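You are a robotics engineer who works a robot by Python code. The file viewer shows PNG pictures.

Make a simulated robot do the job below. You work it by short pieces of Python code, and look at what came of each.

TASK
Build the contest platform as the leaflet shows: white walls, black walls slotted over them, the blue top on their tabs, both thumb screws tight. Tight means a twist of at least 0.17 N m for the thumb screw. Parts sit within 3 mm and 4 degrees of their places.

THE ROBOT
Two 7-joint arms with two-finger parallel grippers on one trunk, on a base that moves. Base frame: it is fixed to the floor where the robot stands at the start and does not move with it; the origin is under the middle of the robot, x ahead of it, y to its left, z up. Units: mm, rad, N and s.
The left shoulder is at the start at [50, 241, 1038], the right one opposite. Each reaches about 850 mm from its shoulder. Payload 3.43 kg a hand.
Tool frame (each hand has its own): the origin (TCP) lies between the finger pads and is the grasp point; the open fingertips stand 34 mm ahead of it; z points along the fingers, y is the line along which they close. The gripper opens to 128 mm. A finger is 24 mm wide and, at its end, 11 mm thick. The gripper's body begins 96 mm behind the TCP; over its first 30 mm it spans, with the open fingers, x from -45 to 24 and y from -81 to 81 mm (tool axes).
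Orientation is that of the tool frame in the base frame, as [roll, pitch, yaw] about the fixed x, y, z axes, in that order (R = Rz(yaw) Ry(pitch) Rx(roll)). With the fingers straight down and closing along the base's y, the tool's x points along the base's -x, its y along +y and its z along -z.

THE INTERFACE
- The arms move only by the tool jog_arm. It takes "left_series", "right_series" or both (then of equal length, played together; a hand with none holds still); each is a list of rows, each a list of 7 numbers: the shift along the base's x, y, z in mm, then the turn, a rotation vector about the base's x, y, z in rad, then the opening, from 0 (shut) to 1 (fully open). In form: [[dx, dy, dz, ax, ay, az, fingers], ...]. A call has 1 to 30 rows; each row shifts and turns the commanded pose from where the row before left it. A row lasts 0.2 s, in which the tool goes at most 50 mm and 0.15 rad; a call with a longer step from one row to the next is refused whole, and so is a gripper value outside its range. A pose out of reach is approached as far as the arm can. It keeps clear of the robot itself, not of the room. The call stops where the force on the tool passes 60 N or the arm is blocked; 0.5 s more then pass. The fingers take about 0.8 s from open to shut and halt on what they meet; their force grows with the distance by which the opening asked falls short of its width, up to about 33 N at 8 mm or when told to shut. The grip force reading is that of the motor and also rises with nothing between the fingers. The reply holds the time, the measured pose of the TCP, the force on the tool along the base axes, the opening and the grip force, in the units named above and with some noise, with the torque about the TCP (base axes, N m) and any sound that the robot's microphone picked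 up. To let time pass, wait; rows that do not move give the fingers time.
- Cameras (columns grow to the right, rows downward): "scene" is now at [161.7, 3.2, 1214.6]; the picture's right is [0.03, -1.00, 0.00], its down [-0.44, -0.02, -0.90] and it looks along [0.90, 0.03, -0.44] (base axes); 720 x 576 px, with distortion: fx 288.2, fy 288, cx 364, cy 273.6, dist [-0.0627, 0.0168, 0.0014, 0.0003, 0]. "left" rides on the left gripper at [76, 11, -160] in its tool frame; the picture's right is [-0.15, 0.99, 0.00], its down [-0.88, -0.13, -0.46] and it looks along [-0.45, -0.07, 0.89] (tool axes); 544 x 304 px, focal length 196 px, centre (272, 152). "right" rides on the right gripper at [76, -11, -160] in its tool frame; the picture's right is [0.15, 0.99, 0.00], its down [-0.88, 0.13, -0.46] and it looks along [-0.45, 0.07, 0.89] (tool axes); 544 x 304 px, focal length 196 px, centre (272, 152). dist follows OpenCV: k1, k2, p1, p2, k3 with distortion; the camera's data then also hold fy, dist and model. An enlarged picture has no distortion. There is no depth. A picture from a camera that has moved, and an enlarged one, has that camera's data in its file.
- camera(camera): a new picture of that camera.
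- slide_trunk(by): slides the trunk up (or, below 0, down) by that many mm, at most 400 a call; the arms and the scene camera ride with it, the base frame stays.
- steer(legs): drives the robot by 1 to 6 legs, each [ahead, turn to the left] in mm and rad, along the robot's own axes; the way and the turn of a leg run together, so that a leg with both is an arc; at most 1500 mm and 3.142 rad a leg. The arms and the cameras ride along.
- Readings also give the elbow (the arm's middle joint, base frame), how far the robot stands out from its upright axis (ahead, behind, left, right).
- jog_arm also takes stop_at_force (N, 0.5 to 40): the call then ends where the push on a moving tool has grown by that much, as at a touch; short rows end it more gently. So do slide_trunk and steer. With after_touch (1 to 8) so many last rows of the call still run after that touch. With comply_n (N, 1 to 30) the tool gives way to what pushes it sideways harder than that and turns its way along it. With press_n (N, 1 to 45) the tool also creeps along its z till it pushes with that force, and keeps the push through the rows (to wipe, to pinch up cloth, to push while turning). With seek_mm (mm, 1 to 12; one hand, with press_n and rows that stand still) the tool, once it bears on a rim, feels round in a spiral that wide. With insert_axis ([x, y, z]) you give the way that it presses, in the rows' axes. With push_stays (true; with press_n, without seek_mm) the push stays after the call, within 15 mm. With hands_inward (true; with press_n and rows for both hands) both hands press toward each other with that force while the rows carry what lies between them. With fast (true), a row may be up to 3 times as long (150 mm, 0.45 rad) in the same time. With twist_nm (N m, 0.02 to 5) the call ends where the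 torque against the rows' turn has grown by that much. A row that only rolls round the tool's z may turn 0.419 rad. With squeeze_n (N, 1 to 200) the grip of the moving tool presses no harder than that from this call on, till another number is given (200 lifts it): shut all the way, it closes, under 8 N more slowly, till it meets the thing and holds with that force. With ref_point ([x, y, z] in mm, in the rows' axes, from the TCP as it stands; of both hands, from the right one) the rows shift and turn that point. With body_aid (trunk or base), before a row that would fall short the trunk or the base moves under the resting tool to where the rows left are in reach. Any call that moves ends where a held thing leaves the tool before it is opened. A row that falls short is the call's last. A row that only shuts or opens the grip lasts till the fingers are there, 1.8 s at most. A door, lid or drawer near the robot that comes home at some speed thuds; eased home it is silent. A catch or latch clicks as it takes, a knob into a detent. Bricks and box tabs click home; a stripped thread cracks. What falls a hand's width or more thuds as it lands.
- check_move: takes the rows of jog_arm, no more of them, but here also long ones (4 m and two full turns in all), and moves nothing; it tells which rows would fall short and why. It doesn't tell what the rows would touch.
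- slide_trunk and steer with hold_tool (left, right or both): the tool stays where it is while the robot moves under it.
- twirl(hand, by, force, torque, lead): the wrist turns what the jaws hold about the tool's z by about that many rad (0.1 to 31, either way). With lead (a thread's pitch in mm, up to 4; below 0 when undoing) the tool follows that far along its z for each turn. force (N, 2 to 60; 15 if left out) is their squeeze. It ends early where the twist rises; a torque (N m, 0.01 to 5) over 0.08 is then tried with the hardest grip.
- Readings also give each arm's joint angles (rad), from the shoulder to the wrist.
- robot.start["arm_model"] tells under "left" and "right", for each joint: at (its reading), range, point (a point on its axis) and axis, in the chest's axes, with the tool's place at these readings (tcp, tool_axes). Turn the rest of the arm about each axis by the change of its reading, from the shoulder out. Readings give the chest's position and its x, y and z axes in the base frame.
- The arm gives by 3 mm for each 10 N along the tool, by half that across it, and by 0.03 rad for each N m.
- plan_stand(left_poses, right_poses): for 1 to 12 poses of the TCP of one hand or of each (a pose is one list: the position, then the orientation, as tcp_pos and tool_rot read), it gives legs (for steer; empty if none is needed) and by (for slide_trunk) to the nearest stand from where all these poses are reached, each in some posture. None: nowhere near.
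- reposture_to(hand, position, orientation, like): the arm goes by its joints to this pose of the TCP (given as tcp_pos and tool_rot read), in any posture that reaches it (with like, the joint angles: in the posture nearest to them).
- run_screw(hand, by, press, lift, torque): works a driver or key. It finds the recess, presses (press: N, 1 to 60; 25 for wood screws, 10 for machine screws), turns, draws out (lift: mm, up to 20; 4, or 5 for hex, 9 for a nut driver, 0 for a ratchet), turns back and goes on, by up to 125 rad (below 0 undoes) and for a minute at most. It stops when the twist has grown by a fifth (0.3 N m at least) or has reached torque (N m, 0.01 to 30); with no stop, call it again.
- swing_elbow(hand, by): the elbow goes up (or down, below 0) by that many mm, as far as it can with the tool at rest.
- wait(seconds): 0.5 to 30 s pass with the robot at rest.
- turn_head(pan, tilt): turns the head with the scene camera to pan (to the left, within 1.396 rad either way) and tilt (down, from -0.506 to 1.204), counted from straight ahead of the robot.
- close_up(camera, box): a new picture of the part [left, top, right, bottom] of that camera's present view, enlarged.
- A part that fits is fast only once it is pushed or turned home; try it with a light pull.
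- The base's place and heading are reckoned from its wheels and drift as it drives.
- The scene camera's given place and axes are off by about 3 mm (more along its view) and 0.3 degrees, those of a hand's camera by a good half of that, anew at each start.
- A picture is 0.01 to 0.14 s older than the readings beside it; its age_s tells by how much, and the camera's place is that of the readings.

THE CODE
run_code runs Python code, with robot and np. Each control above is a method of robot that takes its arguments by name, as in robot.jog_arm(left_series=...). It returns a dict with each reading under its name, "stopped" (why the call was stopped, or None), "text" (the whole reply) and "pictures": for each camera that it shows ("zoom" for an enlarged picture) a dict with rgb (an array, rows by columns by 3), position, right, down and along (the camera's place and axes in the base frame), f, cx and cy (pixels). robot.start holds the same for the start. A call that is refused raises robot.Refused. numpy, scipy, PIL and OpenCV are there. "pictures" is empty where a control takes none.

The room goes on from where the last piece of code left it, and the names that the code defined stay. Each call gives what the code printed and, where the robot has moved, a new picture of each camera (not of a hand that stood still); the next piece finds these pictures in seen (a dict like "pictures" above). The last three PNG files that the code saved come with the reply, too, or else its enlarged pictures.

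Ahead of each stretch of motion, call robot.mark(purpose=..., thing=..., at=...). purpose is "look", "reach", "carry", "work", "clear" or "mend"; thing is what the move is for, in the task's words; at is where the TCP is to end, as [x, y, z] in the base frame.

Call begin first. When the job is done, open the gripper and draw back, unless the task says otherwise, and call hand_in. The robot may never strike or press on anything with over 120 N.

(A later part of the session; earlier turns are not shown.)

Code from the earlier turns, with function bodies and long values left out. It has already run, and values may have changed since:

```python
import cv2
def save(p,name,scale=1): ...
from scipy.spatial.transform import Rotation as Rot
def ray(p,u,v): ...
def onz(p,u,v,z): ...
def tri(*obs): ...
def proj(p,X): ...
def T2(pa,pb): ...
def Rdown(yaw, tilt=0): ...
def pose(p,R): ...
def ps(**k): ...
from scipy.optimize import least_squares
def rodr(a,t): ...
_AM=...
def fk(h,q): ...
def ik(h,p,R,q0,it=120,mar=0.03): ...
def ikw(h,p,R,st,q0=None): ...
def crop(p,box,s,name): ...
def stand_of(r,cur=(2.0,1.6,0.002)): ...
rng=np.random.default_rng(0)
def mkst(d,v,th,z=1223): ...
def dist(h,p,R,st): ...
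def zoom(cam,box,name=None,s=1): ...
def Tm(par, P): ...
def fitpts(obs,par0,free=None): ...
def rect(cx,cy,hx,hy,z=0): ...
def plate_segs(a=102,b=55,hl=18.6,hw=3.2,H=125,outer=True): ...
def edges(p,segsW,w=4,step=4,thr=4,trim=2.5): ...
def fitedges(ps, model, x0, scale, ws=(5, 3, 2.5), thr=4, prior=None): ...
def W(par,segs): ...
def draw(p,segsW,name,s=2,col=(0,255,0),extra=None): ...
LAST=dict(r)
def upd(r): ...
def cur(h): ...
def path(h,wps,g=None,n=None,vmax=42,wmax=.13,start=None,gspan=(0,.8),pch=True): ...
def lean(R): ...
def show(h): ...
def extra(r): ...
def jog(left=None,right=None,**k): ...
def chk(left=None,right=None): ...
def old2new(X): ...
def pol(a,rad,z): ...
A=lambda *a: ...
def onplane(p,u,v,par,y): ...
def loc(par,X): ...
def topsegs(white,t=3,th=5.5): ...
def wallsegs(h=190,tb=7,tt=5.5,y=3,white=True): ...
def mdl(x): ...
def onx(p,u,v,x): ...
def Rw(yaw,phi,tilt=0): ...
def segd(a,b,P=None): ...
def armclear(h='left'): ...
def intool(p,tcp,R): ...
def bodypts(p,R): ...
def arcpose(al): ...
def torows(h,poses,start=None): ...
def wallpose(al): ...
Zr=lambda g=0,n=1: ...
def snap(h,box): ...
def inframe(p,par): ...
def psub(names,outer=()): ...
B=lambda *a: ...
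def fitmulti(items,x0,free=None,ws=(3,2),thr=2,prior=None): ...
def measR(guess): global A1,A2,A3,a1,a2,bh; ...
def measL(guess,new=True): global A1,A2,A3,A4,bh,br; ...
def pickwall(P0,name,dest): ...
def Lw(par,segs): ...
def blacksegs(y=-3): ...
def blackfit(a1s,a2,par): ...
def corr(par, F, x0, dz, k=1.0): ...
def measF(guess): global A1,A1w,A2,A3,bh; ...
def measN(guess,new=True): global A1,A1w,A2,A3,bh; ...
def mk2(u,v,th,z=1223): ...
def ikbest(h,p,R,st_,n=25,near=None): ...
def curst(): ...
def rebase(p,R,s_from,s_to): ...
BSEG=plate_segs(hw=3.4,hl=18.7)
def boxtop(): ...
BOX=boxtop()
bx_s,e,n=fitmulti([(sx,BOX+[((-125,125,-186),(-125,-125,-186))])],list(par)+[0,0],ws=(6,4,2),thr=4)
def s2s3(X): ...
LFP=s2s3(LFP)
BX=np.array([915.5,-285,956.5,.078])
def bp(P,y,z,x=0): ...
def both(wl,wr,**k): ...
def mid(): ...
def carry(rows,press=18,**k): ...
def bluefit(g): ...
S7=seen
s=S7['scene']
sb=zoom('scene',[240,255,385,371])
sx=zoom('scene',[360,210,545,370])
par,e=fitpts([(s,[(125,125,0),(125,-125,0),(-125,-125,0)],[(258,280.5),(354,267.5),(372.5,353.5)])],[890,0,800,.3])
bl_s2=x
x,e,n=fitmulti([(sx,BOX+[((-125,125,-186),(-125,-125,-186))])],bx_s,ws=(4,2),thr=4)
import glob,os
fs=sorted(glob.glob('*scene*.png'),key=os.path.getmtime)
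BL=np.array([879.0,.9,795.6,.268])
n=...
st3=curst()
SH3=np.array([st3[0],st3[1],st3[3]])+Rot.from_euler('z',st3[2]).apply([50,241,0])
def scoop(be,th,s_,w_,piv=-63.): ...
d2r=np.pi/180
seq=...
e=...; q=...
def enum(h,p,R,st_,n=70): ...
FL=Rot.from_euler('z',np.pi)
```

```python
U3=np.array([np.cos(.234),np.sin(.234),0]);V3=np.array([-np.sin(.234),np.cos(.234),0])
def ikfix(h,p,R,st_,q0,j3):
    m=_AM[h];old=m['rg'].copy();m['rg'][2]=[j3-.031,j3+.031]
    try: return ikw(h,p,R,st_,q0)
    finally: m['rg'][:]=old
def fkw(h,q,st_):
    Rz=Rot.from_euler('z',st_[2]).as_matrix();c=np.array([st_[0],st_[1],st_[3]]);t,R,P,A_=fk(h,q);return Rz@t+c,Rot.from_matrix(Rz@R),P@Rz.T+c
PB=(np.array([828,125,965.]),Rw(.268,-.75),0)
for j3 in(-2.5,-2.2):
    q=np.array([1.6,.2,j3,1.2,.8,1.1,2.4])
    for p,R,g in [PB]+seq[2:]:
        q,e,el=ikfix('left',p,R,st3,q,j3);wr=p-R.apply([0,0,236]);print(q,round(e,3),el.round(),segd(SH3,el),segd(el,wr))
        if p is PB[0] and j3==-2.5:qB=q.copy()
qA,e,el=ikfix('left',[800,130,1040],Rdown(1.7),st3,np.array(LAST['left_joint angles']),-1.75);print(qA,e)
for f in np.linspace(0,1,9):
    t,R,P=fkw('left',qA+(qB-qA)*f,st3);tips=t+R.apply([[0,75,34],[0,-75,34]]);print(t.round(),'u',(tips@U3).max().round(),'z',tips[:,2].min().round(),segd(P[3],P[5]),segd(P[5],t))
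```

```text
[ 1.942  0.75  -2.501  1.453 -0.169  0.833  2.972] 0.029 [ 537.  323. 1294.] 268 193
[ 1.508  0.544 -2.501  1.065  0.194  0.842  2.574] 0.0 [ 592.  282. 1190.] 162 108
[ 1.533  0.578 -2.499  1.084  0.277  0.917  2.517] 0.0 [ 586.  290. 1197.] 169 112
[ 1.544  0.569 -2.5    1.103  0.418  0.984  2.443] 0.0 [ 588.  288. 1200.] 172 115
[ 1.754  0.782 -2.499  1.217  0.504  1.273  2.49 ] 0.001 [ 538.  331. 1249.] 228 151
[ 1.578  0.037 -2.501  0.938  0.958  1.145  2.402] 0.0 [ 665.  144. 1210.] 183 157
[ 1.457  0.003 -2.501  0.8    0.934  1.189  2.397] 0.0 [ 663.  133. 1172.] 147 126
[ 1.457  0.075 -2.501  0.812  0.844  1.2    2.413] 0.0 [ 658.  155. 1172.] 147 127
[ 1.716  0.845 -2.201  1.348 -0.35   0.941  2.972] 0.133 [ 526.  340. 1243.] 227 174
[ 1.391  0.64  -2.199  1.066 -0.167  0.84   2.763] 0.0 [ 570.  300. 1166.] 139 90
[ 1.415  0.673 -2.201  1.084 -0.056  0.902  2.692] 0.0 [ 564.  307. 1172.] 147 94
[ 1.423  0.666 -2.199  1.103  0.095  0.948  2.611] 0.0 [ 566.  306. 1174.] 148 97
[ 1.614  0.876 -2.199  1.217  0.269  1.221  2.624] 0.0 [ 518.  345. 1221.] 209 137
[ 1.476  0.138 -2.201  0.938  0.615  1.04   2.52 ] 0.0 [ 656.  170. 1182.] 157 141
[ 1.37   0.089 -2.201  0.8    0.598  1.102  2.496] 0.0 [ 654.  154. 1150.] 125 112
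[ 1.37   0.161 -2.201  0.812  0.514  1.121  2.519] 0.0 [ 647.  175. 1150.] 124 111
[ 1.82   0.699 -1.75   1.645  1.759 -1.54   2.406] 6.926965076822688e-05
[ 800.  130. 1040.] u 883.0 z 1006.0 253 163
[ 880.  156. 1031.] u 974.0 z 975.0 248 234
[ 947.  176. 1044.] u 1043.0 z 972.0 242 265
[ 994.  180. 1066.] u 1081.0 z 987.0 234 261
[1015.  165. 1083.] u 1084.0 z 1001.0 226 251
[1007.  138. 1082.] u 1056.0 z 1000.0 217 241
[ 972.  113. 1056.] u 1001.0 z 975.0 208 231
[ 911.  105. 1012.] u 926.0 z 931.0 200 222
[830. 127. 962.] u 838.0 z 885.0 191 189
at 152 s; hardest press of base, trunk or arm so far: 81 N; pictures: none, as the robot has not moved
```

```python
def Rf(yaw,th): return Rw(yaw,-(np.pi/2-th))*FL
pA=np.array([715,170,1095.]);RA=Rdown(1.0)
pB=np.array([735,135,1075.]);RB=Rf(.268,.75)
qB,e,el=ikfix('left',pB,RB,st3,np.array([2.2,.9,-2.45,1.8,0,1.2,-.2]),-2.45);print(qB,e,el)
for j3 in(-1.5,-1.9):
  qA,e,el=ikfix('left',pA,RA,st3,np.array(LAST['left_joint angles']),j3);print(qA,e)
  for f in np.linspace(0,1,9):
    t,R,P=fkw('left',qA+(qB-qA)*f,st3);tips=t+R.apply([[0,37,34],[0,-37,34]]);Bd,C=bodypts(t,R);al=np.r_[tips,Bd,C]
    print(t.round(),'u',(al@U3).max().round(),'z',al[:,2].min().round(),'leaf',min(np.linalg.norm(LFP-a,axis=1).min() for a in al).round(),P[3].round())
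l=path('left',[([880,-60,1070],Rdown(1.55)),(pA,RA)],g=50/128,vmax=42)
r_=path('right',[([925,-410,1115],Rdown(BX[3]-np.pi/2))],n=len(l))
chk(l,r_)
```

```text
[ 2.319  1.174 -2.451  1.858 -0.537  0.987  0.236] 3.0886609064703385e-05 [ 404.892  374.093 1301.578]
[ 1.8    0.978 -1.499  1.928  1.785 -1.769  1.756] 5.520695360395919e-06
[ 715.  170. 1095.] u 818.0 z 1061.0 leaf 72.0 [ 488.  357. 1268.]
[ 810.  191. 1103.] u 866.0 z 1062.0 leaf 164.0 [ 479.  360. 1276.]
[ 886.  211. 1144.] u 943.0 z 1108.0 leaf 162.0 [ 469.  362. 1282.]
[ 932.  211. 1199.] u 991.0 z 1164.0 leaf 184.0 [ 459.  364. 1288.]
[ 943.  186. 1242.] u 1007.0 z 1172.0 leaf 196.0 [ 449.  367. 1293.]
[ 924.  145. 1251.] u 978.0 z 1181.0 leaf 223.0 [ 438.  369. 1297.]
[ 878.  110. 1218.] u 917.0 z 1160.0 leaf 194.0 [ 427.  371. 1299.]
[ 814.  102. 1151.] u 876.0 z 1104.0 leaf 131.0 [ 416.  372. 1301.]
[ 735.  135. 1075.] u 844.0 z 1025.0 leaf 79.0 [ 405.  374. 1302.]
[ 2.122  0.954 -1.899  1.928  1.906 -1.587  1.704] 5.8659683231151494e-05
[ 715.  170. 1095.] u 818.0 z 1061.0 leaf 72.0 [ 474.  350. 1320.]
[ 809.  197. 1104.] u 865.0 z 1063.0 leaf 166.0 [ 465.  353. 1319.]
[ 882.  216. 1144.] u 938.0 z 1108.0 leaf 162.0 [ 457.  357. 1318.]
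[ 926.  214. 1195.] u 987.0 z 1165.0 leaf 186.0 [ 448.  360. 1316.]
[ 935.  187. 1235.] u 1001.0 z 1171.0 leaf 194.0 [ 439.  363. 1314.]
[ 915.  147. 1242.] u 971.0 z 1179.0 leaf 216.0 [ 431.  366. 1312.]
[ 870.  113. 1211.] u 910.0 z 1157.0 leaf 190.0 [ 422.  369. 1309.]
[ 808.  105. 1148.] u 874.0 z 1101.0 leaf 128.0 [ 413.  372. 1305.]
[ 735.  135. 1075.] u 844.0 z 1025.0 leaf 79.0 [ 405.  374. 1302.]
every row is in reach
at 152 s; hardest press of base, trunk or arm so far: 81 N; pictures: scene
```

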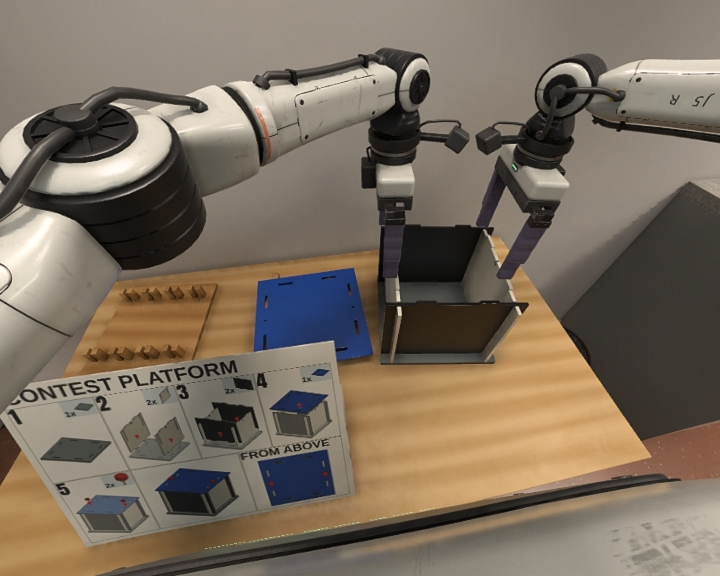

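```python
robot.mark(purpose='mend',thing='blue top (new grip with one hand)',at=[848.,114.,816.])
r=jog(l,r_);armclear()
qA=np.array(LAST['left_joint angles']);mx=0
for f in np.linspace(0,1,15):
    t,R,P=fkw('left',qA+(qB-qA)*f,st3);al=np.r_[t+R.apply([[0,37,34],[0,-37,34]]),*bodypts(t,R)];mx=max(mx,(al@U3).max())
print(mx)
if not r['stopped'] and mx<1030:
    r=upd(robot.reposture_to(hand='left',position=[float(v) for v in pB],orientation=[float(v) for v in RB.as_euler('xyz')],like=[float(v) for v in qB]));show('left');extra(r);armclear()
```

```text
left [ 713.8  169.3 1094.9] yaw 0.9936 tilt [-0.001  0.   ] F [0.5, 0.0, -0.9] T [0.04, 0.0, -0.01] w 49.5 gf 0.1 elb [483.2, 356.4, 1286.4]
right [ 926.2 -409.3 1115.3] yaw -1.4896 tilt [ 0.003 -0.001] F [-0.1, 0.0, 0.6] T [-0.03, 0.0, 0.01] w 128.1 gf 0.0 elb [688.9, -590.6, 1322.2]
  | left joints allow a turn about the tool's z of: [4.712, -1.222]
  | right joints allow a turn about the tool's z of: [4.014, -2.094]
  | the left upper arm leant on something, up to 53 N
  | hardest press of base, trunk or arm so far: 81 N
  | stops so far: 1
leaflet clearance upper/fore/hand 279 274 110 q [1.927, 0.981, -1.653, 1.934, 1.834, -1.7, 1.737]
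1003.9532768107978
left [ 735.   137.  1075.3] yaw -2.8724 tilt [-0.795 -0.216] F [0.1, 0.3, 1.0] T [0.01, 0.0, -0.01] w 49.5 gf 0.2 elb [404.8, 373.5, 1292.0]
  | hardest press of base, trunk or arm so far: 81 N
  | stops so far: 1
leaflet clearance upper/fore/hand 315 223 111 q [2.264, 1.201, -2.374, 1.855, -0.576, 1.012, 0.265]
at 159 s; hardest press of base, trunk or arm so far: 81 N; pictures: scene, right, left
```

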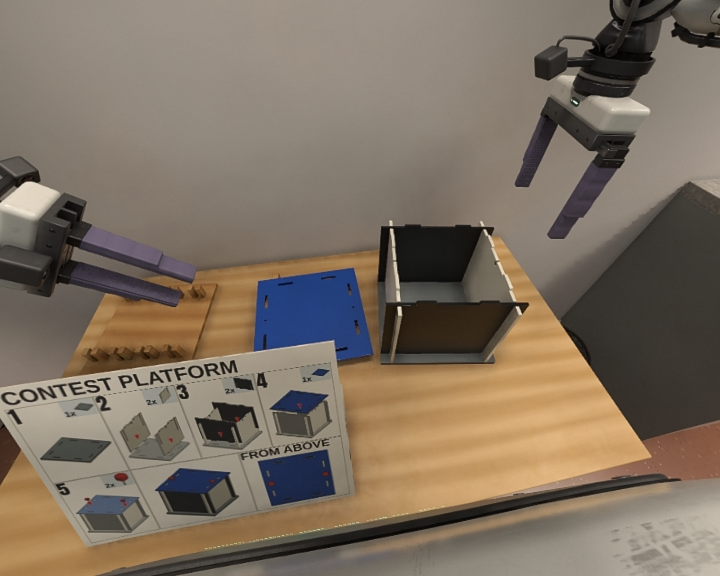

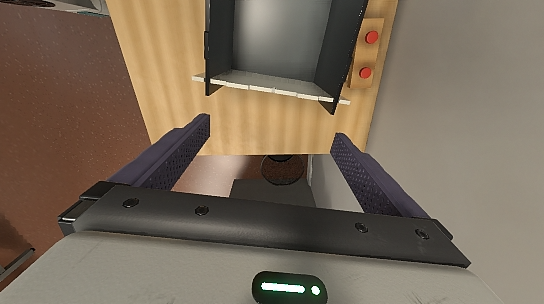

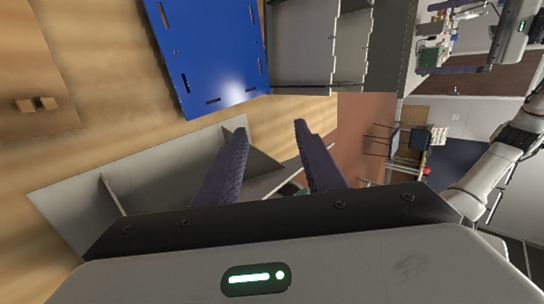

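```python
def scoop(be,th,s_,w_,gap=0,piv=-66.):
    L=125-piv;E=np.array([piv+L*np.cos(be),-6+L*np.sin(be)])
    t=E+(w_/2-gap)*np.array([-np.sin(th),np.cos(th)])+(34-s_)*np.array([np.cos(th),np.sin(th)])
    return Tm(BL,[0,t[0],t[1]]),Rf(BL[3],th),w_/128
p1,R1,_=scoop(0,42*d2r,-30,50,3);print(p1)
rows=path('left',[([815,150,985],R1),(p1+[0,0,35],R1)],vmax=36)
if 'every row' in chk(rows):
    jog(rows);armclear()
    p=snap('left',[130,0,430,200]);x,e,n=fitmulti([(p,BSEG)],BL,ws=(8,5,3,2),thr=4);print(x,e,n);draw(p,W(x,BSEG),'a.png',2)
```

```text
[837.203 153.106 848.774]
every row is in reach
left [837.2 152.1 883.2] yaw -2.8748 tilt [-0.802 -0.222] F [0.6, -0.2, 0.1] T [-0.01, -0.01, 0.01] w 49.5 gf 0.0 elb [531.3, 336.0, 1192.2]
  | left joints allow a turn about the tool's z of: [2.967, -3.491]
  | hardest press of base, trunk or arm so far: 81 N
  | stops so far: 1
leaflet clearance upper/fore/hand 177 114 198 q [1.478, 0.826, -2.059, 1.206, -0.41, 0.932, -0.194]
[876.618  -0.09  793.96    0.268] 0.11 262
at 162 s; hardest press of base, trunk or arm so far: 81 N; pictures: scene, left, a.png
```

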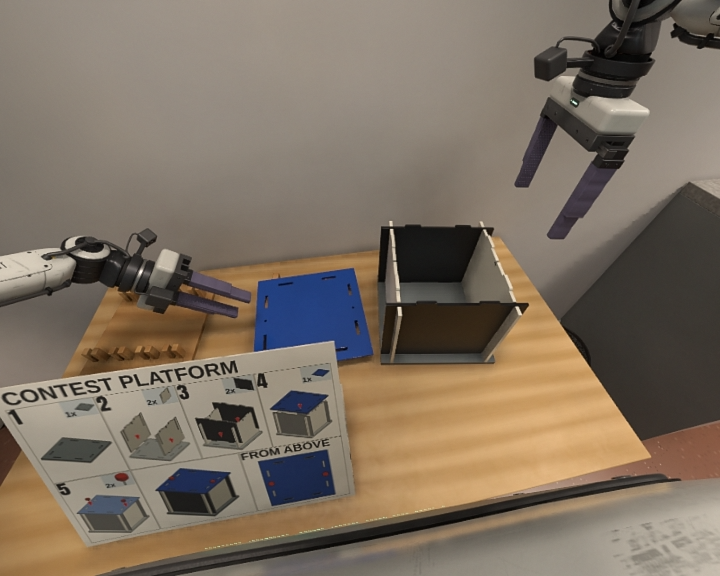

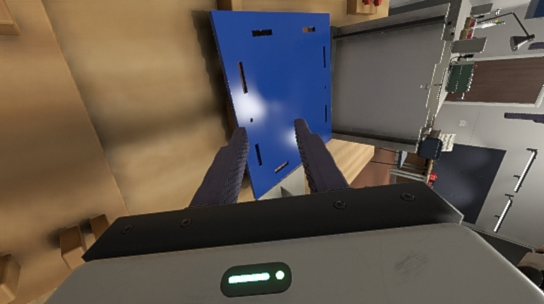

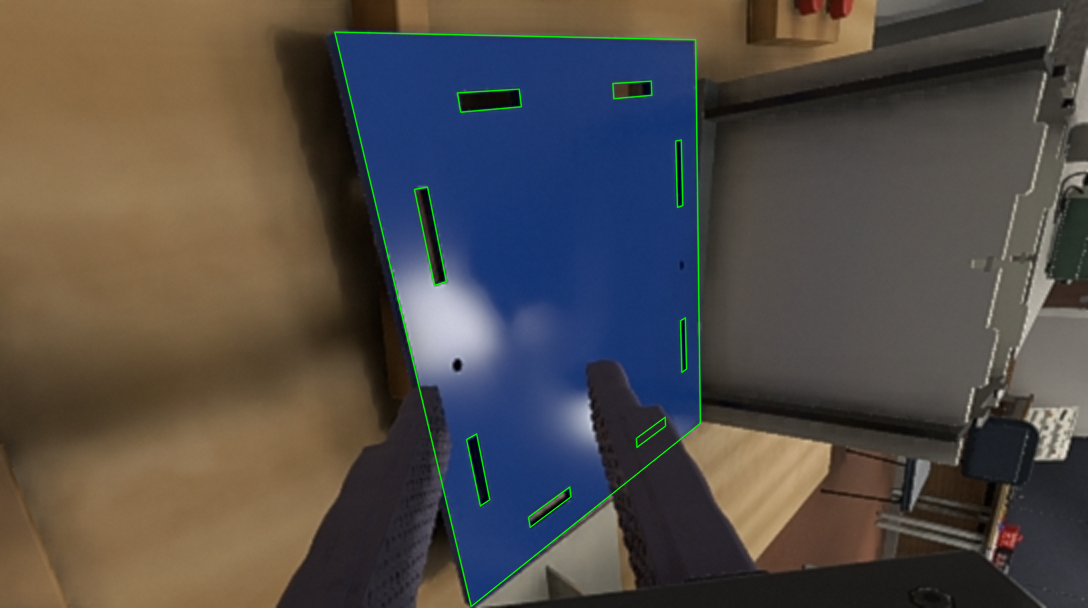

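```python
def extra(r):
    for l in r['text'].split('\n'):
        if not l.startswith(('left_tcp','left_tool','left_contact_force:','left_ft','left_grip','left_finger','left_joint','left_elbow','right_tcp','right_tool','right_contact_force:','right_ft','right_grip','right_finger','right_joint','right_elbow','trunk travel','robot x','stands out','chest','head pan','time_s','hardest press of base','stops so far','left joints allow','right joints allow')):print('  |',l)
BL=np.array([877.3,.2,794.5,.268])
r=upd(robot.swing_elbow(hand='left',by=38));show('left');extra(r);armclear()
p1,R1,_=scoop(0,42*d2r,-12,50,4);p2,R2,_=scoop(0,42*d2r,20,50,3)
rows=path('left',[(p1,R1)],vmax=20);rows2=path('left',[(p2,R2)],vmax=6,start=(p1,R1))
if 'every row' in chk(rows+rows2):
    jog(rows);armclear()
    p,R=cur('left')
    if segd(LAST['left_elbow'],p-R.apply([0,0,236]))>90:
        jog(rows2,stop_at_force=4);armclear()
    p=snap('left',[130,0,430,200]);draw(p,W(BL,BSEG),'a.png',2)
    zoom('scene',[170,240,390,416],'b.png',1.5);
```

```text
left [838.6 150.6 883.9] yaw -2.8750 tilt [-0.804 -0.225] F [0.1, -0.2, 0.7] T [0.04, 0.03, -0.01] w 49.5 gf 0.2 elb [558.0, 316.2, 1233.2]
leaflet clearance upper/fore/hand 208 138 198 q [1.67, 0.717, -2.45, 1.211, -0.016, 0.89, -0.417]
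every row is in reach
left [837.2 140.4 833.9] yaw -2.8746 tilt [-0.805 -0.22 ] F [0.8, 0.1, 0.9] T [-0.01, -0.02, 0.0] w 49.5 gf 0.2 elb [560.6, 314.7, 1178.6]
leaflet clearance upper/fore/hand 154 98 199 q [1.447, 0.712, -2.227, 1.108, -0.176, 0.88, -0.382]
left [844.3 122.8 817.4] yaw -2.8746 tilt [-0.805 -0.22 ] F [0.6, -0.5, 0.5] T [-0.05, 0.01, -0.01] w 49.5 gf 0.1 elb [566.5, 304.5, 1170.5]
STOPPED stopped in row 8 (left hand): the force on the tool changed by as much as was asked; the commanded pose now lies on the row's line, as far along as the tool got
  | stopped in row 8 (left hand): the force on the tool changed by as much as was asked; the commanded pose now lies on the row's line, as far along as the tool got
leaflet clearance upper/fore/hand 145 91 205 q [1.4, 0.663, -2.206, 1.08, -0.171, 0.845, -0.384]
at 166 s; hardest press of base, trunk or arm so far: 81 N; pictures: scene, left, a.png, b.png
```

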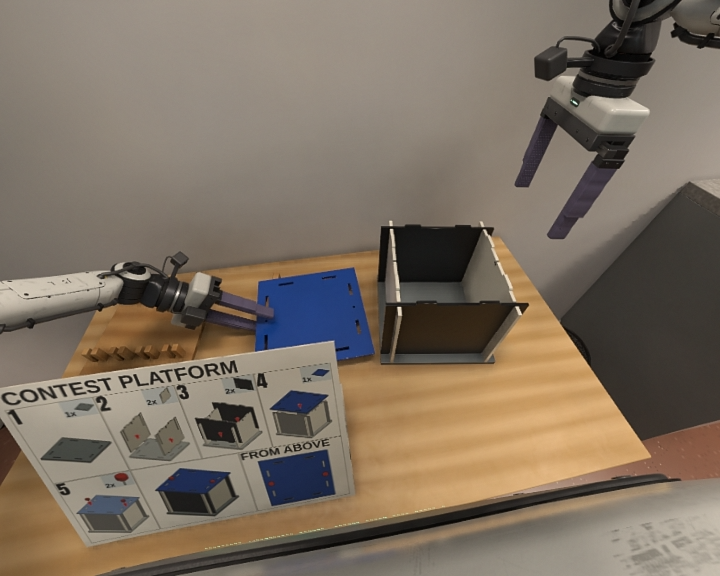

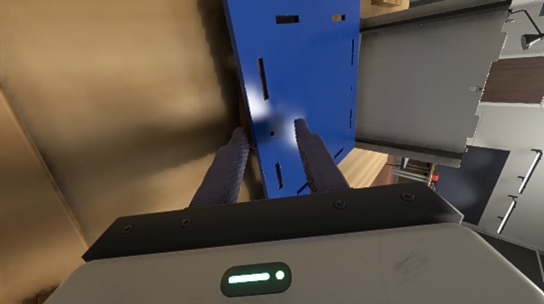

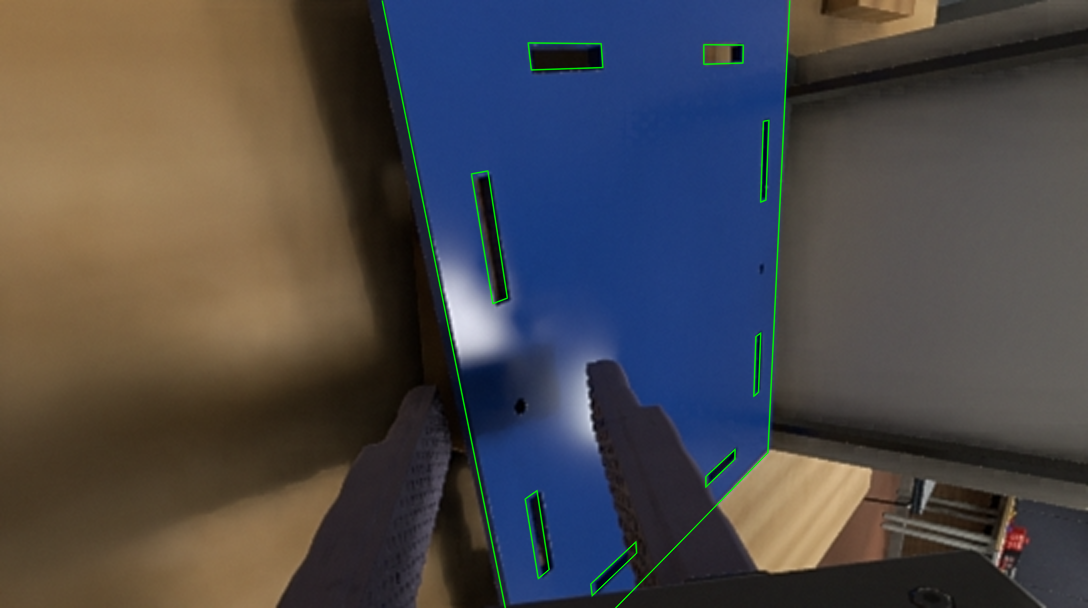

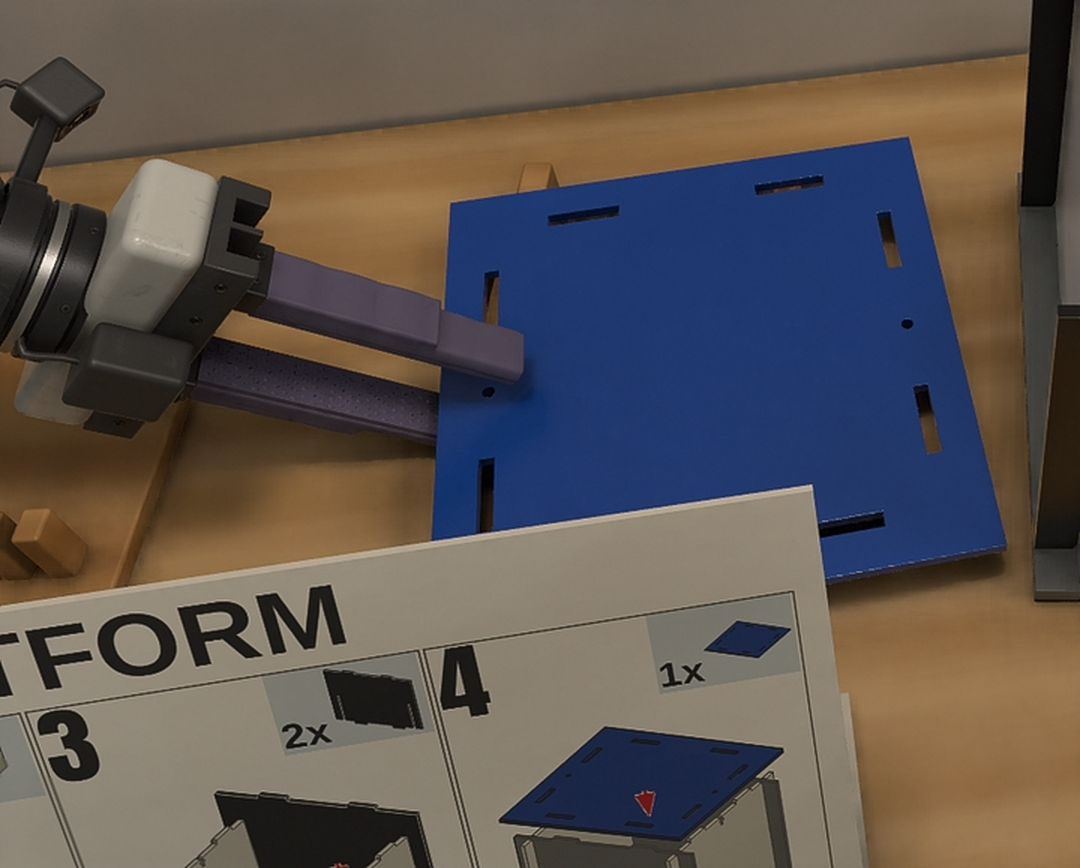

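```python
def bluepose(g,box=(215,215,395,375),name='b.png',ws=(9,6,4,2)):
    p=zoom('scene',box);x,e,n=fitmulti([(p,BSEG)],g,ws=ws,thr=4);print('blue(scene)',x,e,n);draw(p,W(x,BSEG),name,1.5);return x
def loc6(par,X): return (Rot.from_euler('z',par[3])*Rot.from_rotvec([par[4],par[5],0])).inv().apply(np.array(X)-par[:3])
bs3=bluepose(bl_s2)
PS1=[scoop(be*d2r,th*d2r,s_,w_) for be,th,s_,w_ in((0,42,17,50),(1,41.5,19,50),(2.5,41,21,50),(4.5,40,24,46),(7,39,27,46),(9.5,38,30,42),(12,37,33,42),(13.5,36.3,35,42),(14,36,36,42))]
rows=torows('left',PS1)
if 'every row' in chk(rows):
    robot.mark(purpose='mend',thing='blue top (tip it up into the fingers)',at=[855.,85.,876.])
    jog(rows+Zr(rows[-1][6],2));armclear()
    A1=snap('left',[130,0,430,200]);save(A1,'a.png',2)
    A2=zoom('scene',(195,215,395,375),'b.png',2)
```

```text
blue(scene) [875.092   0.766 801.572   0.269   0.003  -0.004] 0.082 464
every row is in reach
left [847.7 102.9 851. ] yaw -2.8753 tilt [-0.906 -0.25 ] F [-0.1, 2.4, -0.8] T [0.09, -0.03, -0.05] w 42.6 gf 0.8 elb [560.4, 309.5, 1171.9]
  | left_mean force: [0.32, 2.38, -1.77]
  | right_mean force: [-0.07, -0.22, 0.1]
leaflet clearance upper/fore/hand 147 94 199 q [1.403, 0.698, -2.14, 1.134, -0.136, 0.871, -0.394]
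at 169 s; hardest press of base, trunk or arm so far: 81 N; pictures: scene, left, a.png, b.png
```

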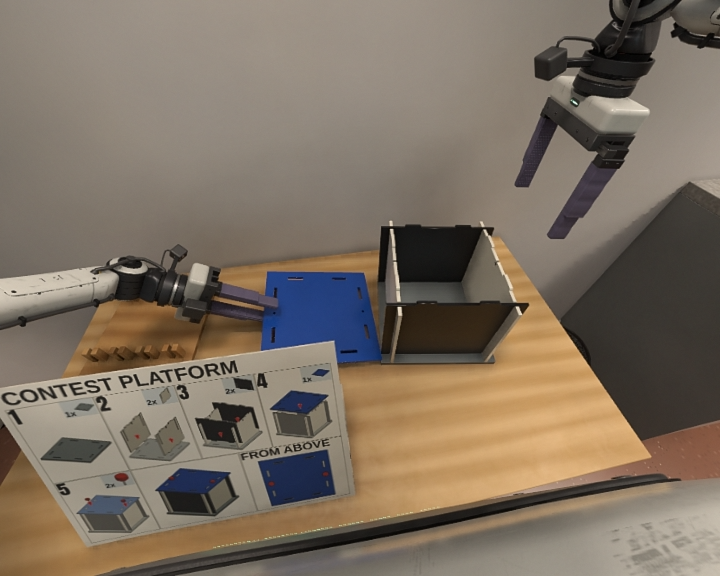

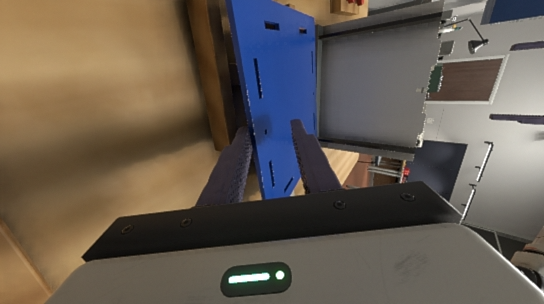

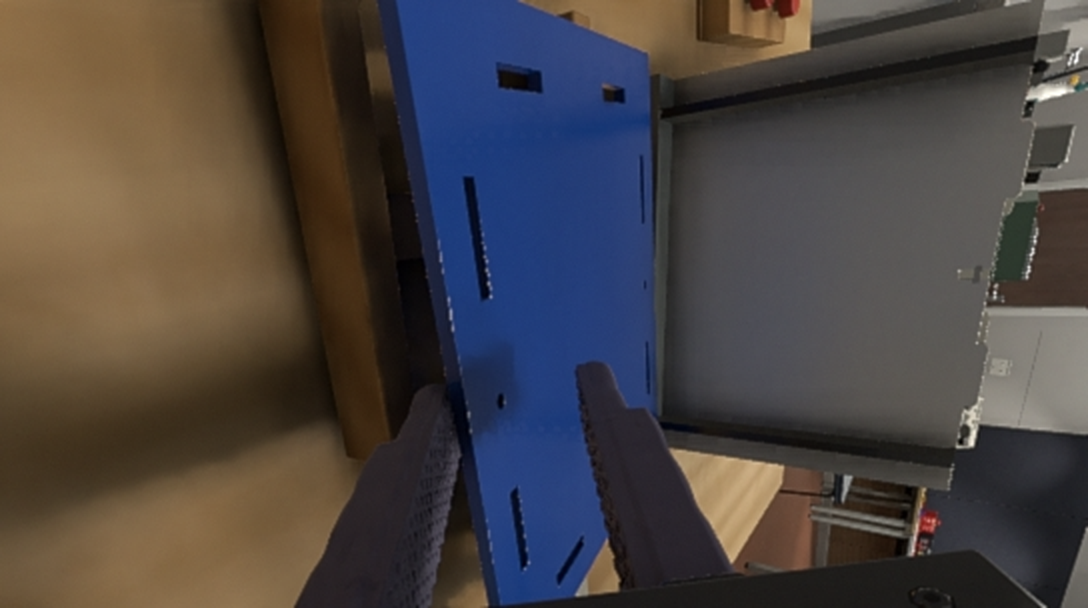

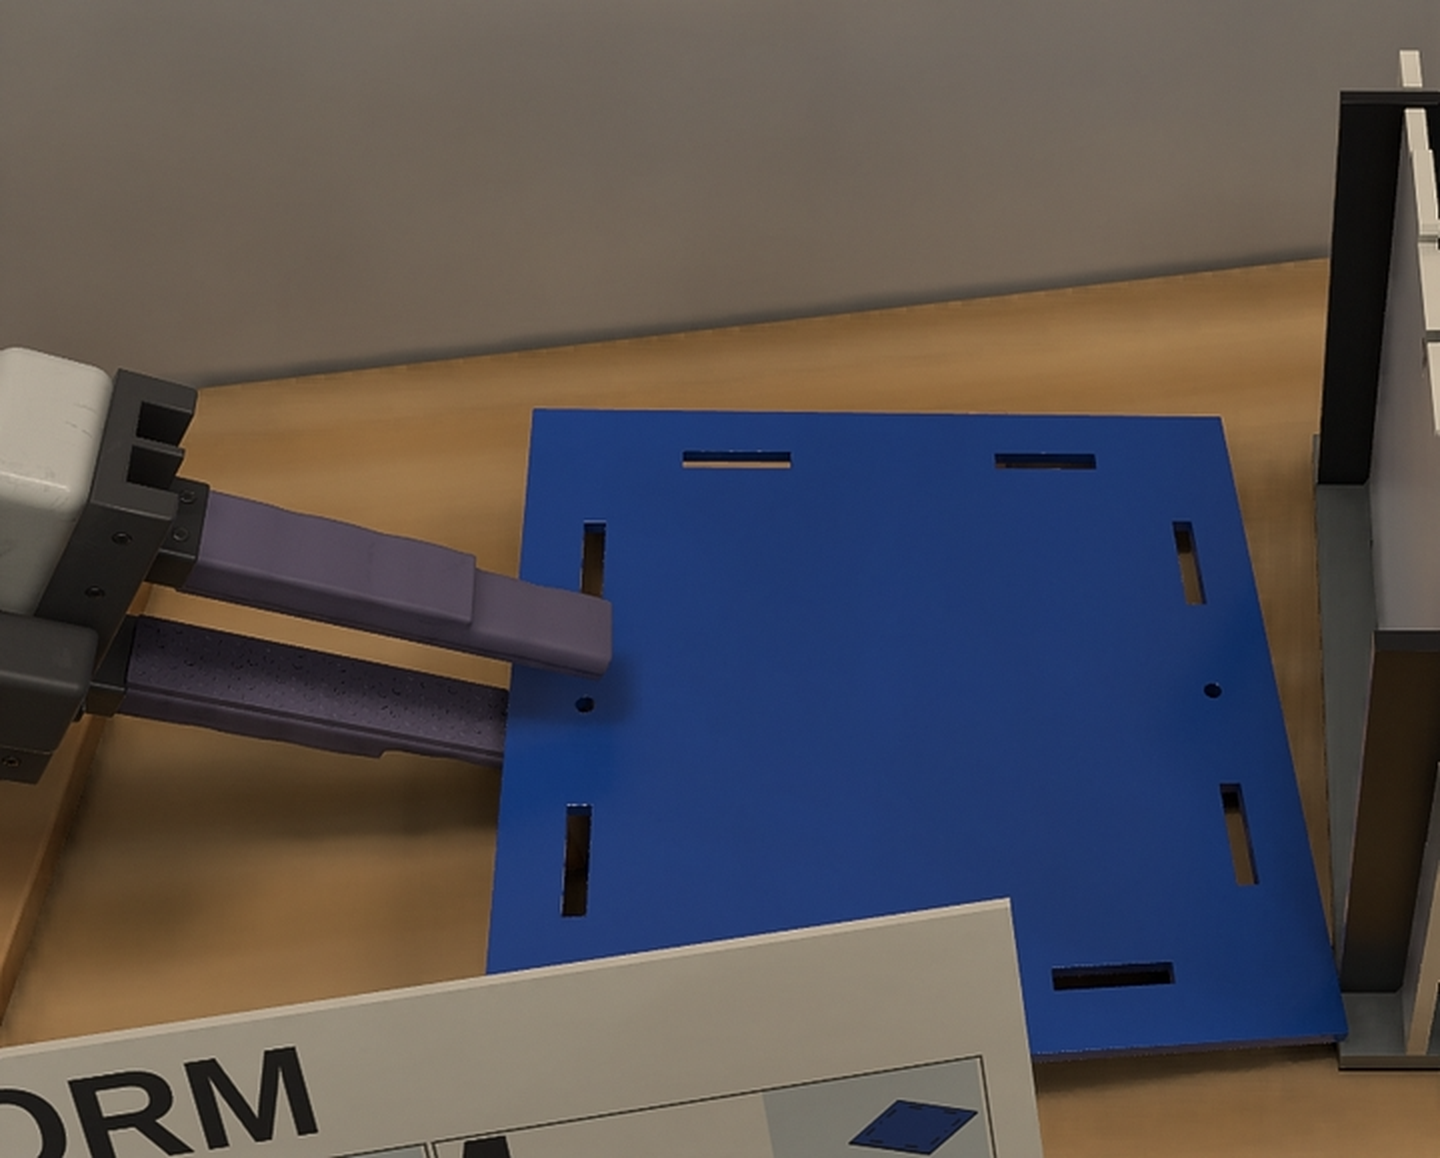

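```python
par,e=fitpts([(A2,[(125,125,0),(125,-125,0),(-125,-125,0),(0,102,0),(0,-102,0)],B((534,408),(1220,417),(1349,1034),(585,705),(1213,690)))],[880,-20,815,.27,.24,0]);print(par,e)
x,e,n=fitmulti([(A2,BSEG)],par,ws=(3,2),thr=4);print(x,e,n);bs4=x
def R6(par): return Rot.from_euler('z',par[3])*Rot.from_rotvec([par[4],par[5],0])
def topar(o,R):
    f=lambda y:(Rot.from_euler('z',-y[0])*R).as_rotvec()[2]
    y=least_squares(lambda y:[f(y)],[R.as_euler('xyz')[2]]).x[0];return np.r_[o,y,(Rot.from_euler('z',-y)*R).as_rotvec()[:2]]
def s2h(x):  # scene-measured pose -> hand frame, by the resting top
    Q=Rot.from_euler('z',BL[3])*R6(bl_s2).inv();return topar(Q.apply(x[:3]-bl_s2[:3])+BL[:3],Q*R6(x))
xh=s2h(x);print(xh)
xh2,e,n=fitmulti([(A1,BSEG)],xh,ws=(6,4,2),thr=4);print(xh2,e,n)
p,R=cur('left');print('edge in tool',R.inv().apply(Tm(xh,[0,125,-6])-p),R.inv().apply(Tm(xh2,[0,125,-6])-p))
print('corners in box frame',loc6(bx_s,Tm(x,[(-125,-125,-6),(125,-125,-6)]))+[0,0,186])
```

```text
[876.777 -21.619 808.192   0.229   0.194  -0.015] 0.2809430598014389
[876.615 -21.616 808.303   0.229   0.193  -0.014] 0.104 464
[879.533 -24.172 801.219   0.236   0.191  -0.01 ]
[878.51  -23.579 800.906   0.233   0.194  -0.008] 0.178 240
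edge in tool [  0.834 -21.586  24.643] [  0.379 -21.972  23.968]
corners in box frame [[-120.824  123.672    0.683]
 [ 126.137  162.448    3.213]]
at 169 s; hardest press of base, trunk or arm so far: 81 N; pictures: none, as the robot has not moved
```

```python
p,R=cur('left')
tg=p+Rot.from_euler('z',.19).apply([0,-27,4])
rows=path('left',[(tg,Rf(.17,34*d2r))],vmax=4,wmax=.03)
jog(rows+Zr(rows[-1][6],2),stop_at_force=7);armclear()
def refit(g):
    global A1,A2
    A2=zoom('scene',(195,215,395,375));A1=snap('left',[130,0,430,200])
    im=A2['rgb'].astype(int);m=((im[...,2]>im[...,0]+35)&(im[...,2]>im[...,1]+25)&(im[...,1]>im[...,0]+5)).astype(np.uint8)
    m=cv2.morphologyEx(m,cv2.MORPH_OPEN,np.ones((3,3)));nl,lab,stt,_=cv2.connectedComponentsWithStats(m);k=1+np.argmax(stt[1:,4]);v,u=np.nonzero(lab==k)
    c=[(u[i]+.5,v[i]+.5) for i in(np.argmin(u+v),np.argmax(u-v),np.argmax(u+v))]
    par,e=fitpts([(A2,[(125,125,0),(125,-125,0),(-125,-125,0)],c)],g,free=[0,1,2,3,4])
    x,e,n=fitmulti([(A2,BSEG)],par,ws=(6,4,3,2),thr=4);print('scene',x,e,n);draw(A2,W(x,BSEG),'b.png',1.5)
    xh,e,n=fitmulti([(A1,BSEG)],s2h(x),ws=(5,3,2),thr=4,prior=[1,1,1,.003,.003,.003]);print('hand',xh,e,n);draw(A1,W(xh,BSEG),'a.png',2)
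    p,R=cur('left');print('edge in tool',R.inv().apply(Tm(s2h(x),[0,125,-6])-p),R.inv().apply(Tm(xh,[0,125,-6])-p))
    print('corners in box frame',loc6(bx_s,Tm(x,[(-125,-125,-6),(125,-125,-6)]))+[0,0,186])
    return x,xh
bs4,xh=refit(bs4)
```

```text
left [852.7  75.5 855.2] yaw -2.9746 tilt [-0.968 -0.16 ] F [0.5, 0.7, -1.1] T [0.02, -0.04, -0.02] w 42.6 gf 0.8 elb [576.2, 291.1, 1164.8]
  | left_mean force: [-0.05, 1.85, -1.4]
  | right_mean force: [0.29, -0.09, 0.03]
leaflet clearance upper/fore/hand 138 98 219 q [1.372, 0.609, -2.105, 1.03, -0.138, 0.984, -0.424]
scene [884.862 -32.924 808.207   0.126   0.303  -0.003] 0.086 460
hand [886.173 -34.16  800.877   0.133   0.3     0.001] 0.206 242
edge in tool [ 20.391 -22.232   7.728] [ 18.928 -23.355   6.637]
corners in box frame [[-127.641  127.146  -11.215]
 [ 122.002  140.497  -11.316]]
at 171 s; hardest press of base, trunk or arm so far: 81 N; pictures: scene, left, b.png, a.png
```

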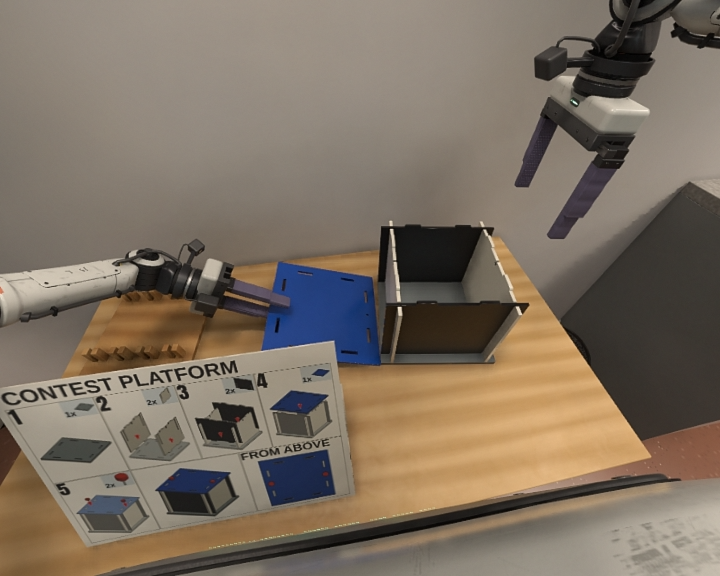

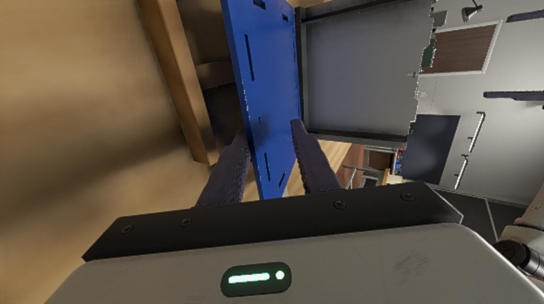

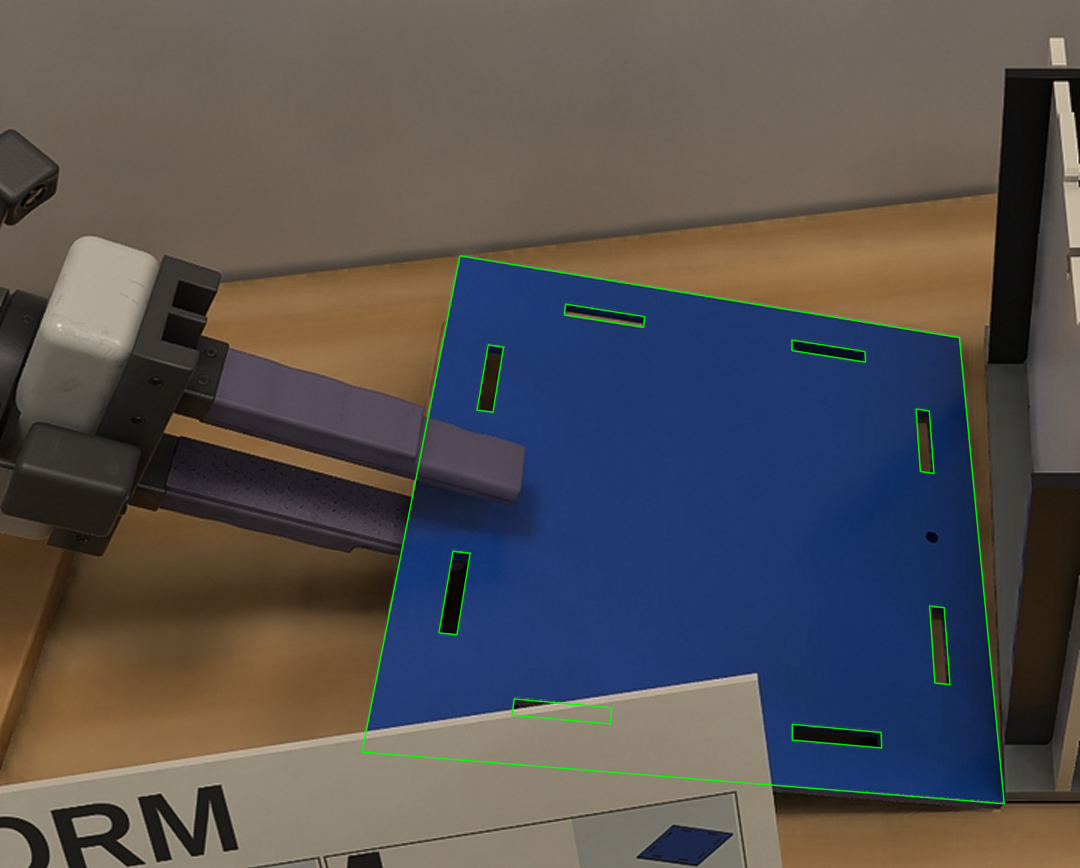

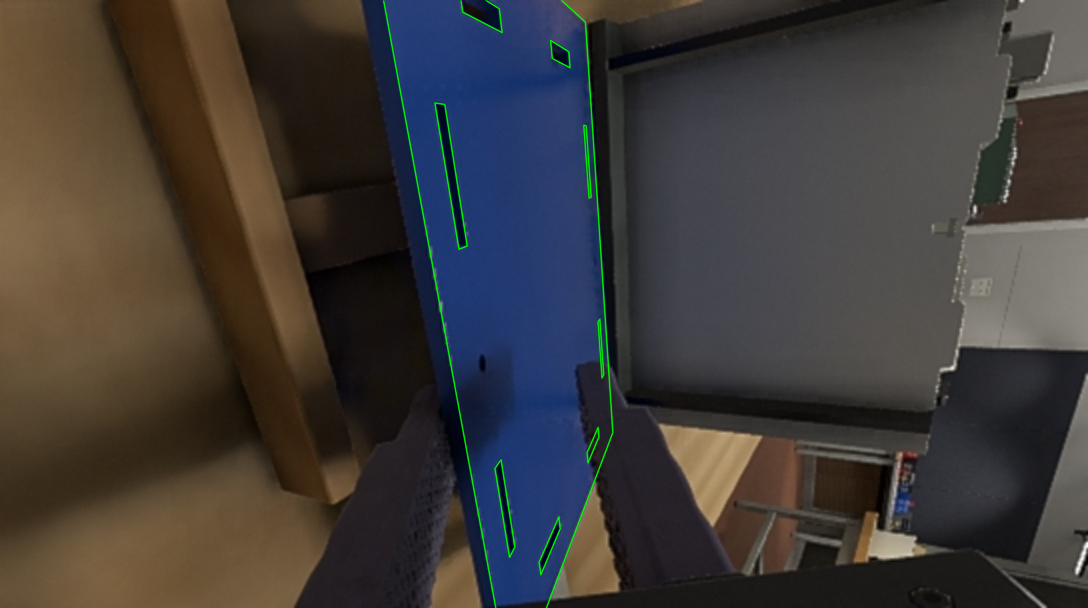

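```python
def scoop2(foot,yaw,be,th,s_,w_,xo=0):
    E=250*np.array([np.cos(be),np.sin(be)])
    t=E+(w_/2+.5)*np.array([-np.sin(th),np.cos(th)])+(34-s_)*np.array([np.cos(th),np.sin(th)])
    return foot+Rot.from_euler('z',yaw).apply([xo,t[0],t[1]]),Rf(yaw,th),w_/128
foot=Tm(xh,[0,-125,-6])+[.6,0,.3];print(foot,scoop2(foot,xh[3],xh[4],34*d2r,27,42.6,-19.5)[0],cur('left')[0])
PS2=[]
for f in (.05,.14,.25,.37,.49,.61,.73,.84,.93,.98,1):
    w_=42 if f<.3 else 36 if f<.55 else 28 if f<.8 else 20
    p,R,g=scoop2(foot,xh[3]-.01*f,(17.2+9.3*f)*d2r,(34-7*f)*d2r,27+22*f,w_,-19.5*(1-f))
    PS2.append((p,Rf(.168-.048*f,(34-7*f)*d2r),g))
rows=torows('left',PS2)
if 'every row' in chk(rows):
    jog(rows+Zr(rows[-1][6],2),stop_at_force=7);armclear()
    g=bs4.copy();g[4]=.46;g[2]+=18
    bs4,xh=refit(g)
```

```text
[ 902.356 -150.774  758.524] [852.183  77.042 854.352] [852.7  75.5 855.2]
every row is in reach
left [877.7  51.7 871.9] yaw -3.0089 tilt [-1.089 -0.134] F [0.0, 1.0, -0.9] T [0.02, -0.03, -0.04] w 20.2 gf 0.8 elb [599.3, 260.7, 1137.9]
  | left_mean force: [-0.23, 1.4, -1.3]
  | right_mean force: [0.03, 0.36, 0.17]
leaflet clearance upper/fore/hand 110 91 249 q [1.299, 0.485, -2.019, 0.799, -0.077, 1.166, -0.457]
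scene [891.32  -45.843 826.598   0.074   0.449   0.001] 0.129 502
hand [895.549 -48.134 817.664   0.081   0.445   0.004] 0.173 239
edge in tool [  9.302  -9.767 -10.781] [ 10.435 -11.504  -9.878]
corners in box frame [[-128.483  127.496   -8.956]
 [ 121.514  128.12   -10.009]]
at 174 s; hardest press of base, trunk or arm so far: 81 N; pictures: scene, left, b.png, a.png
```

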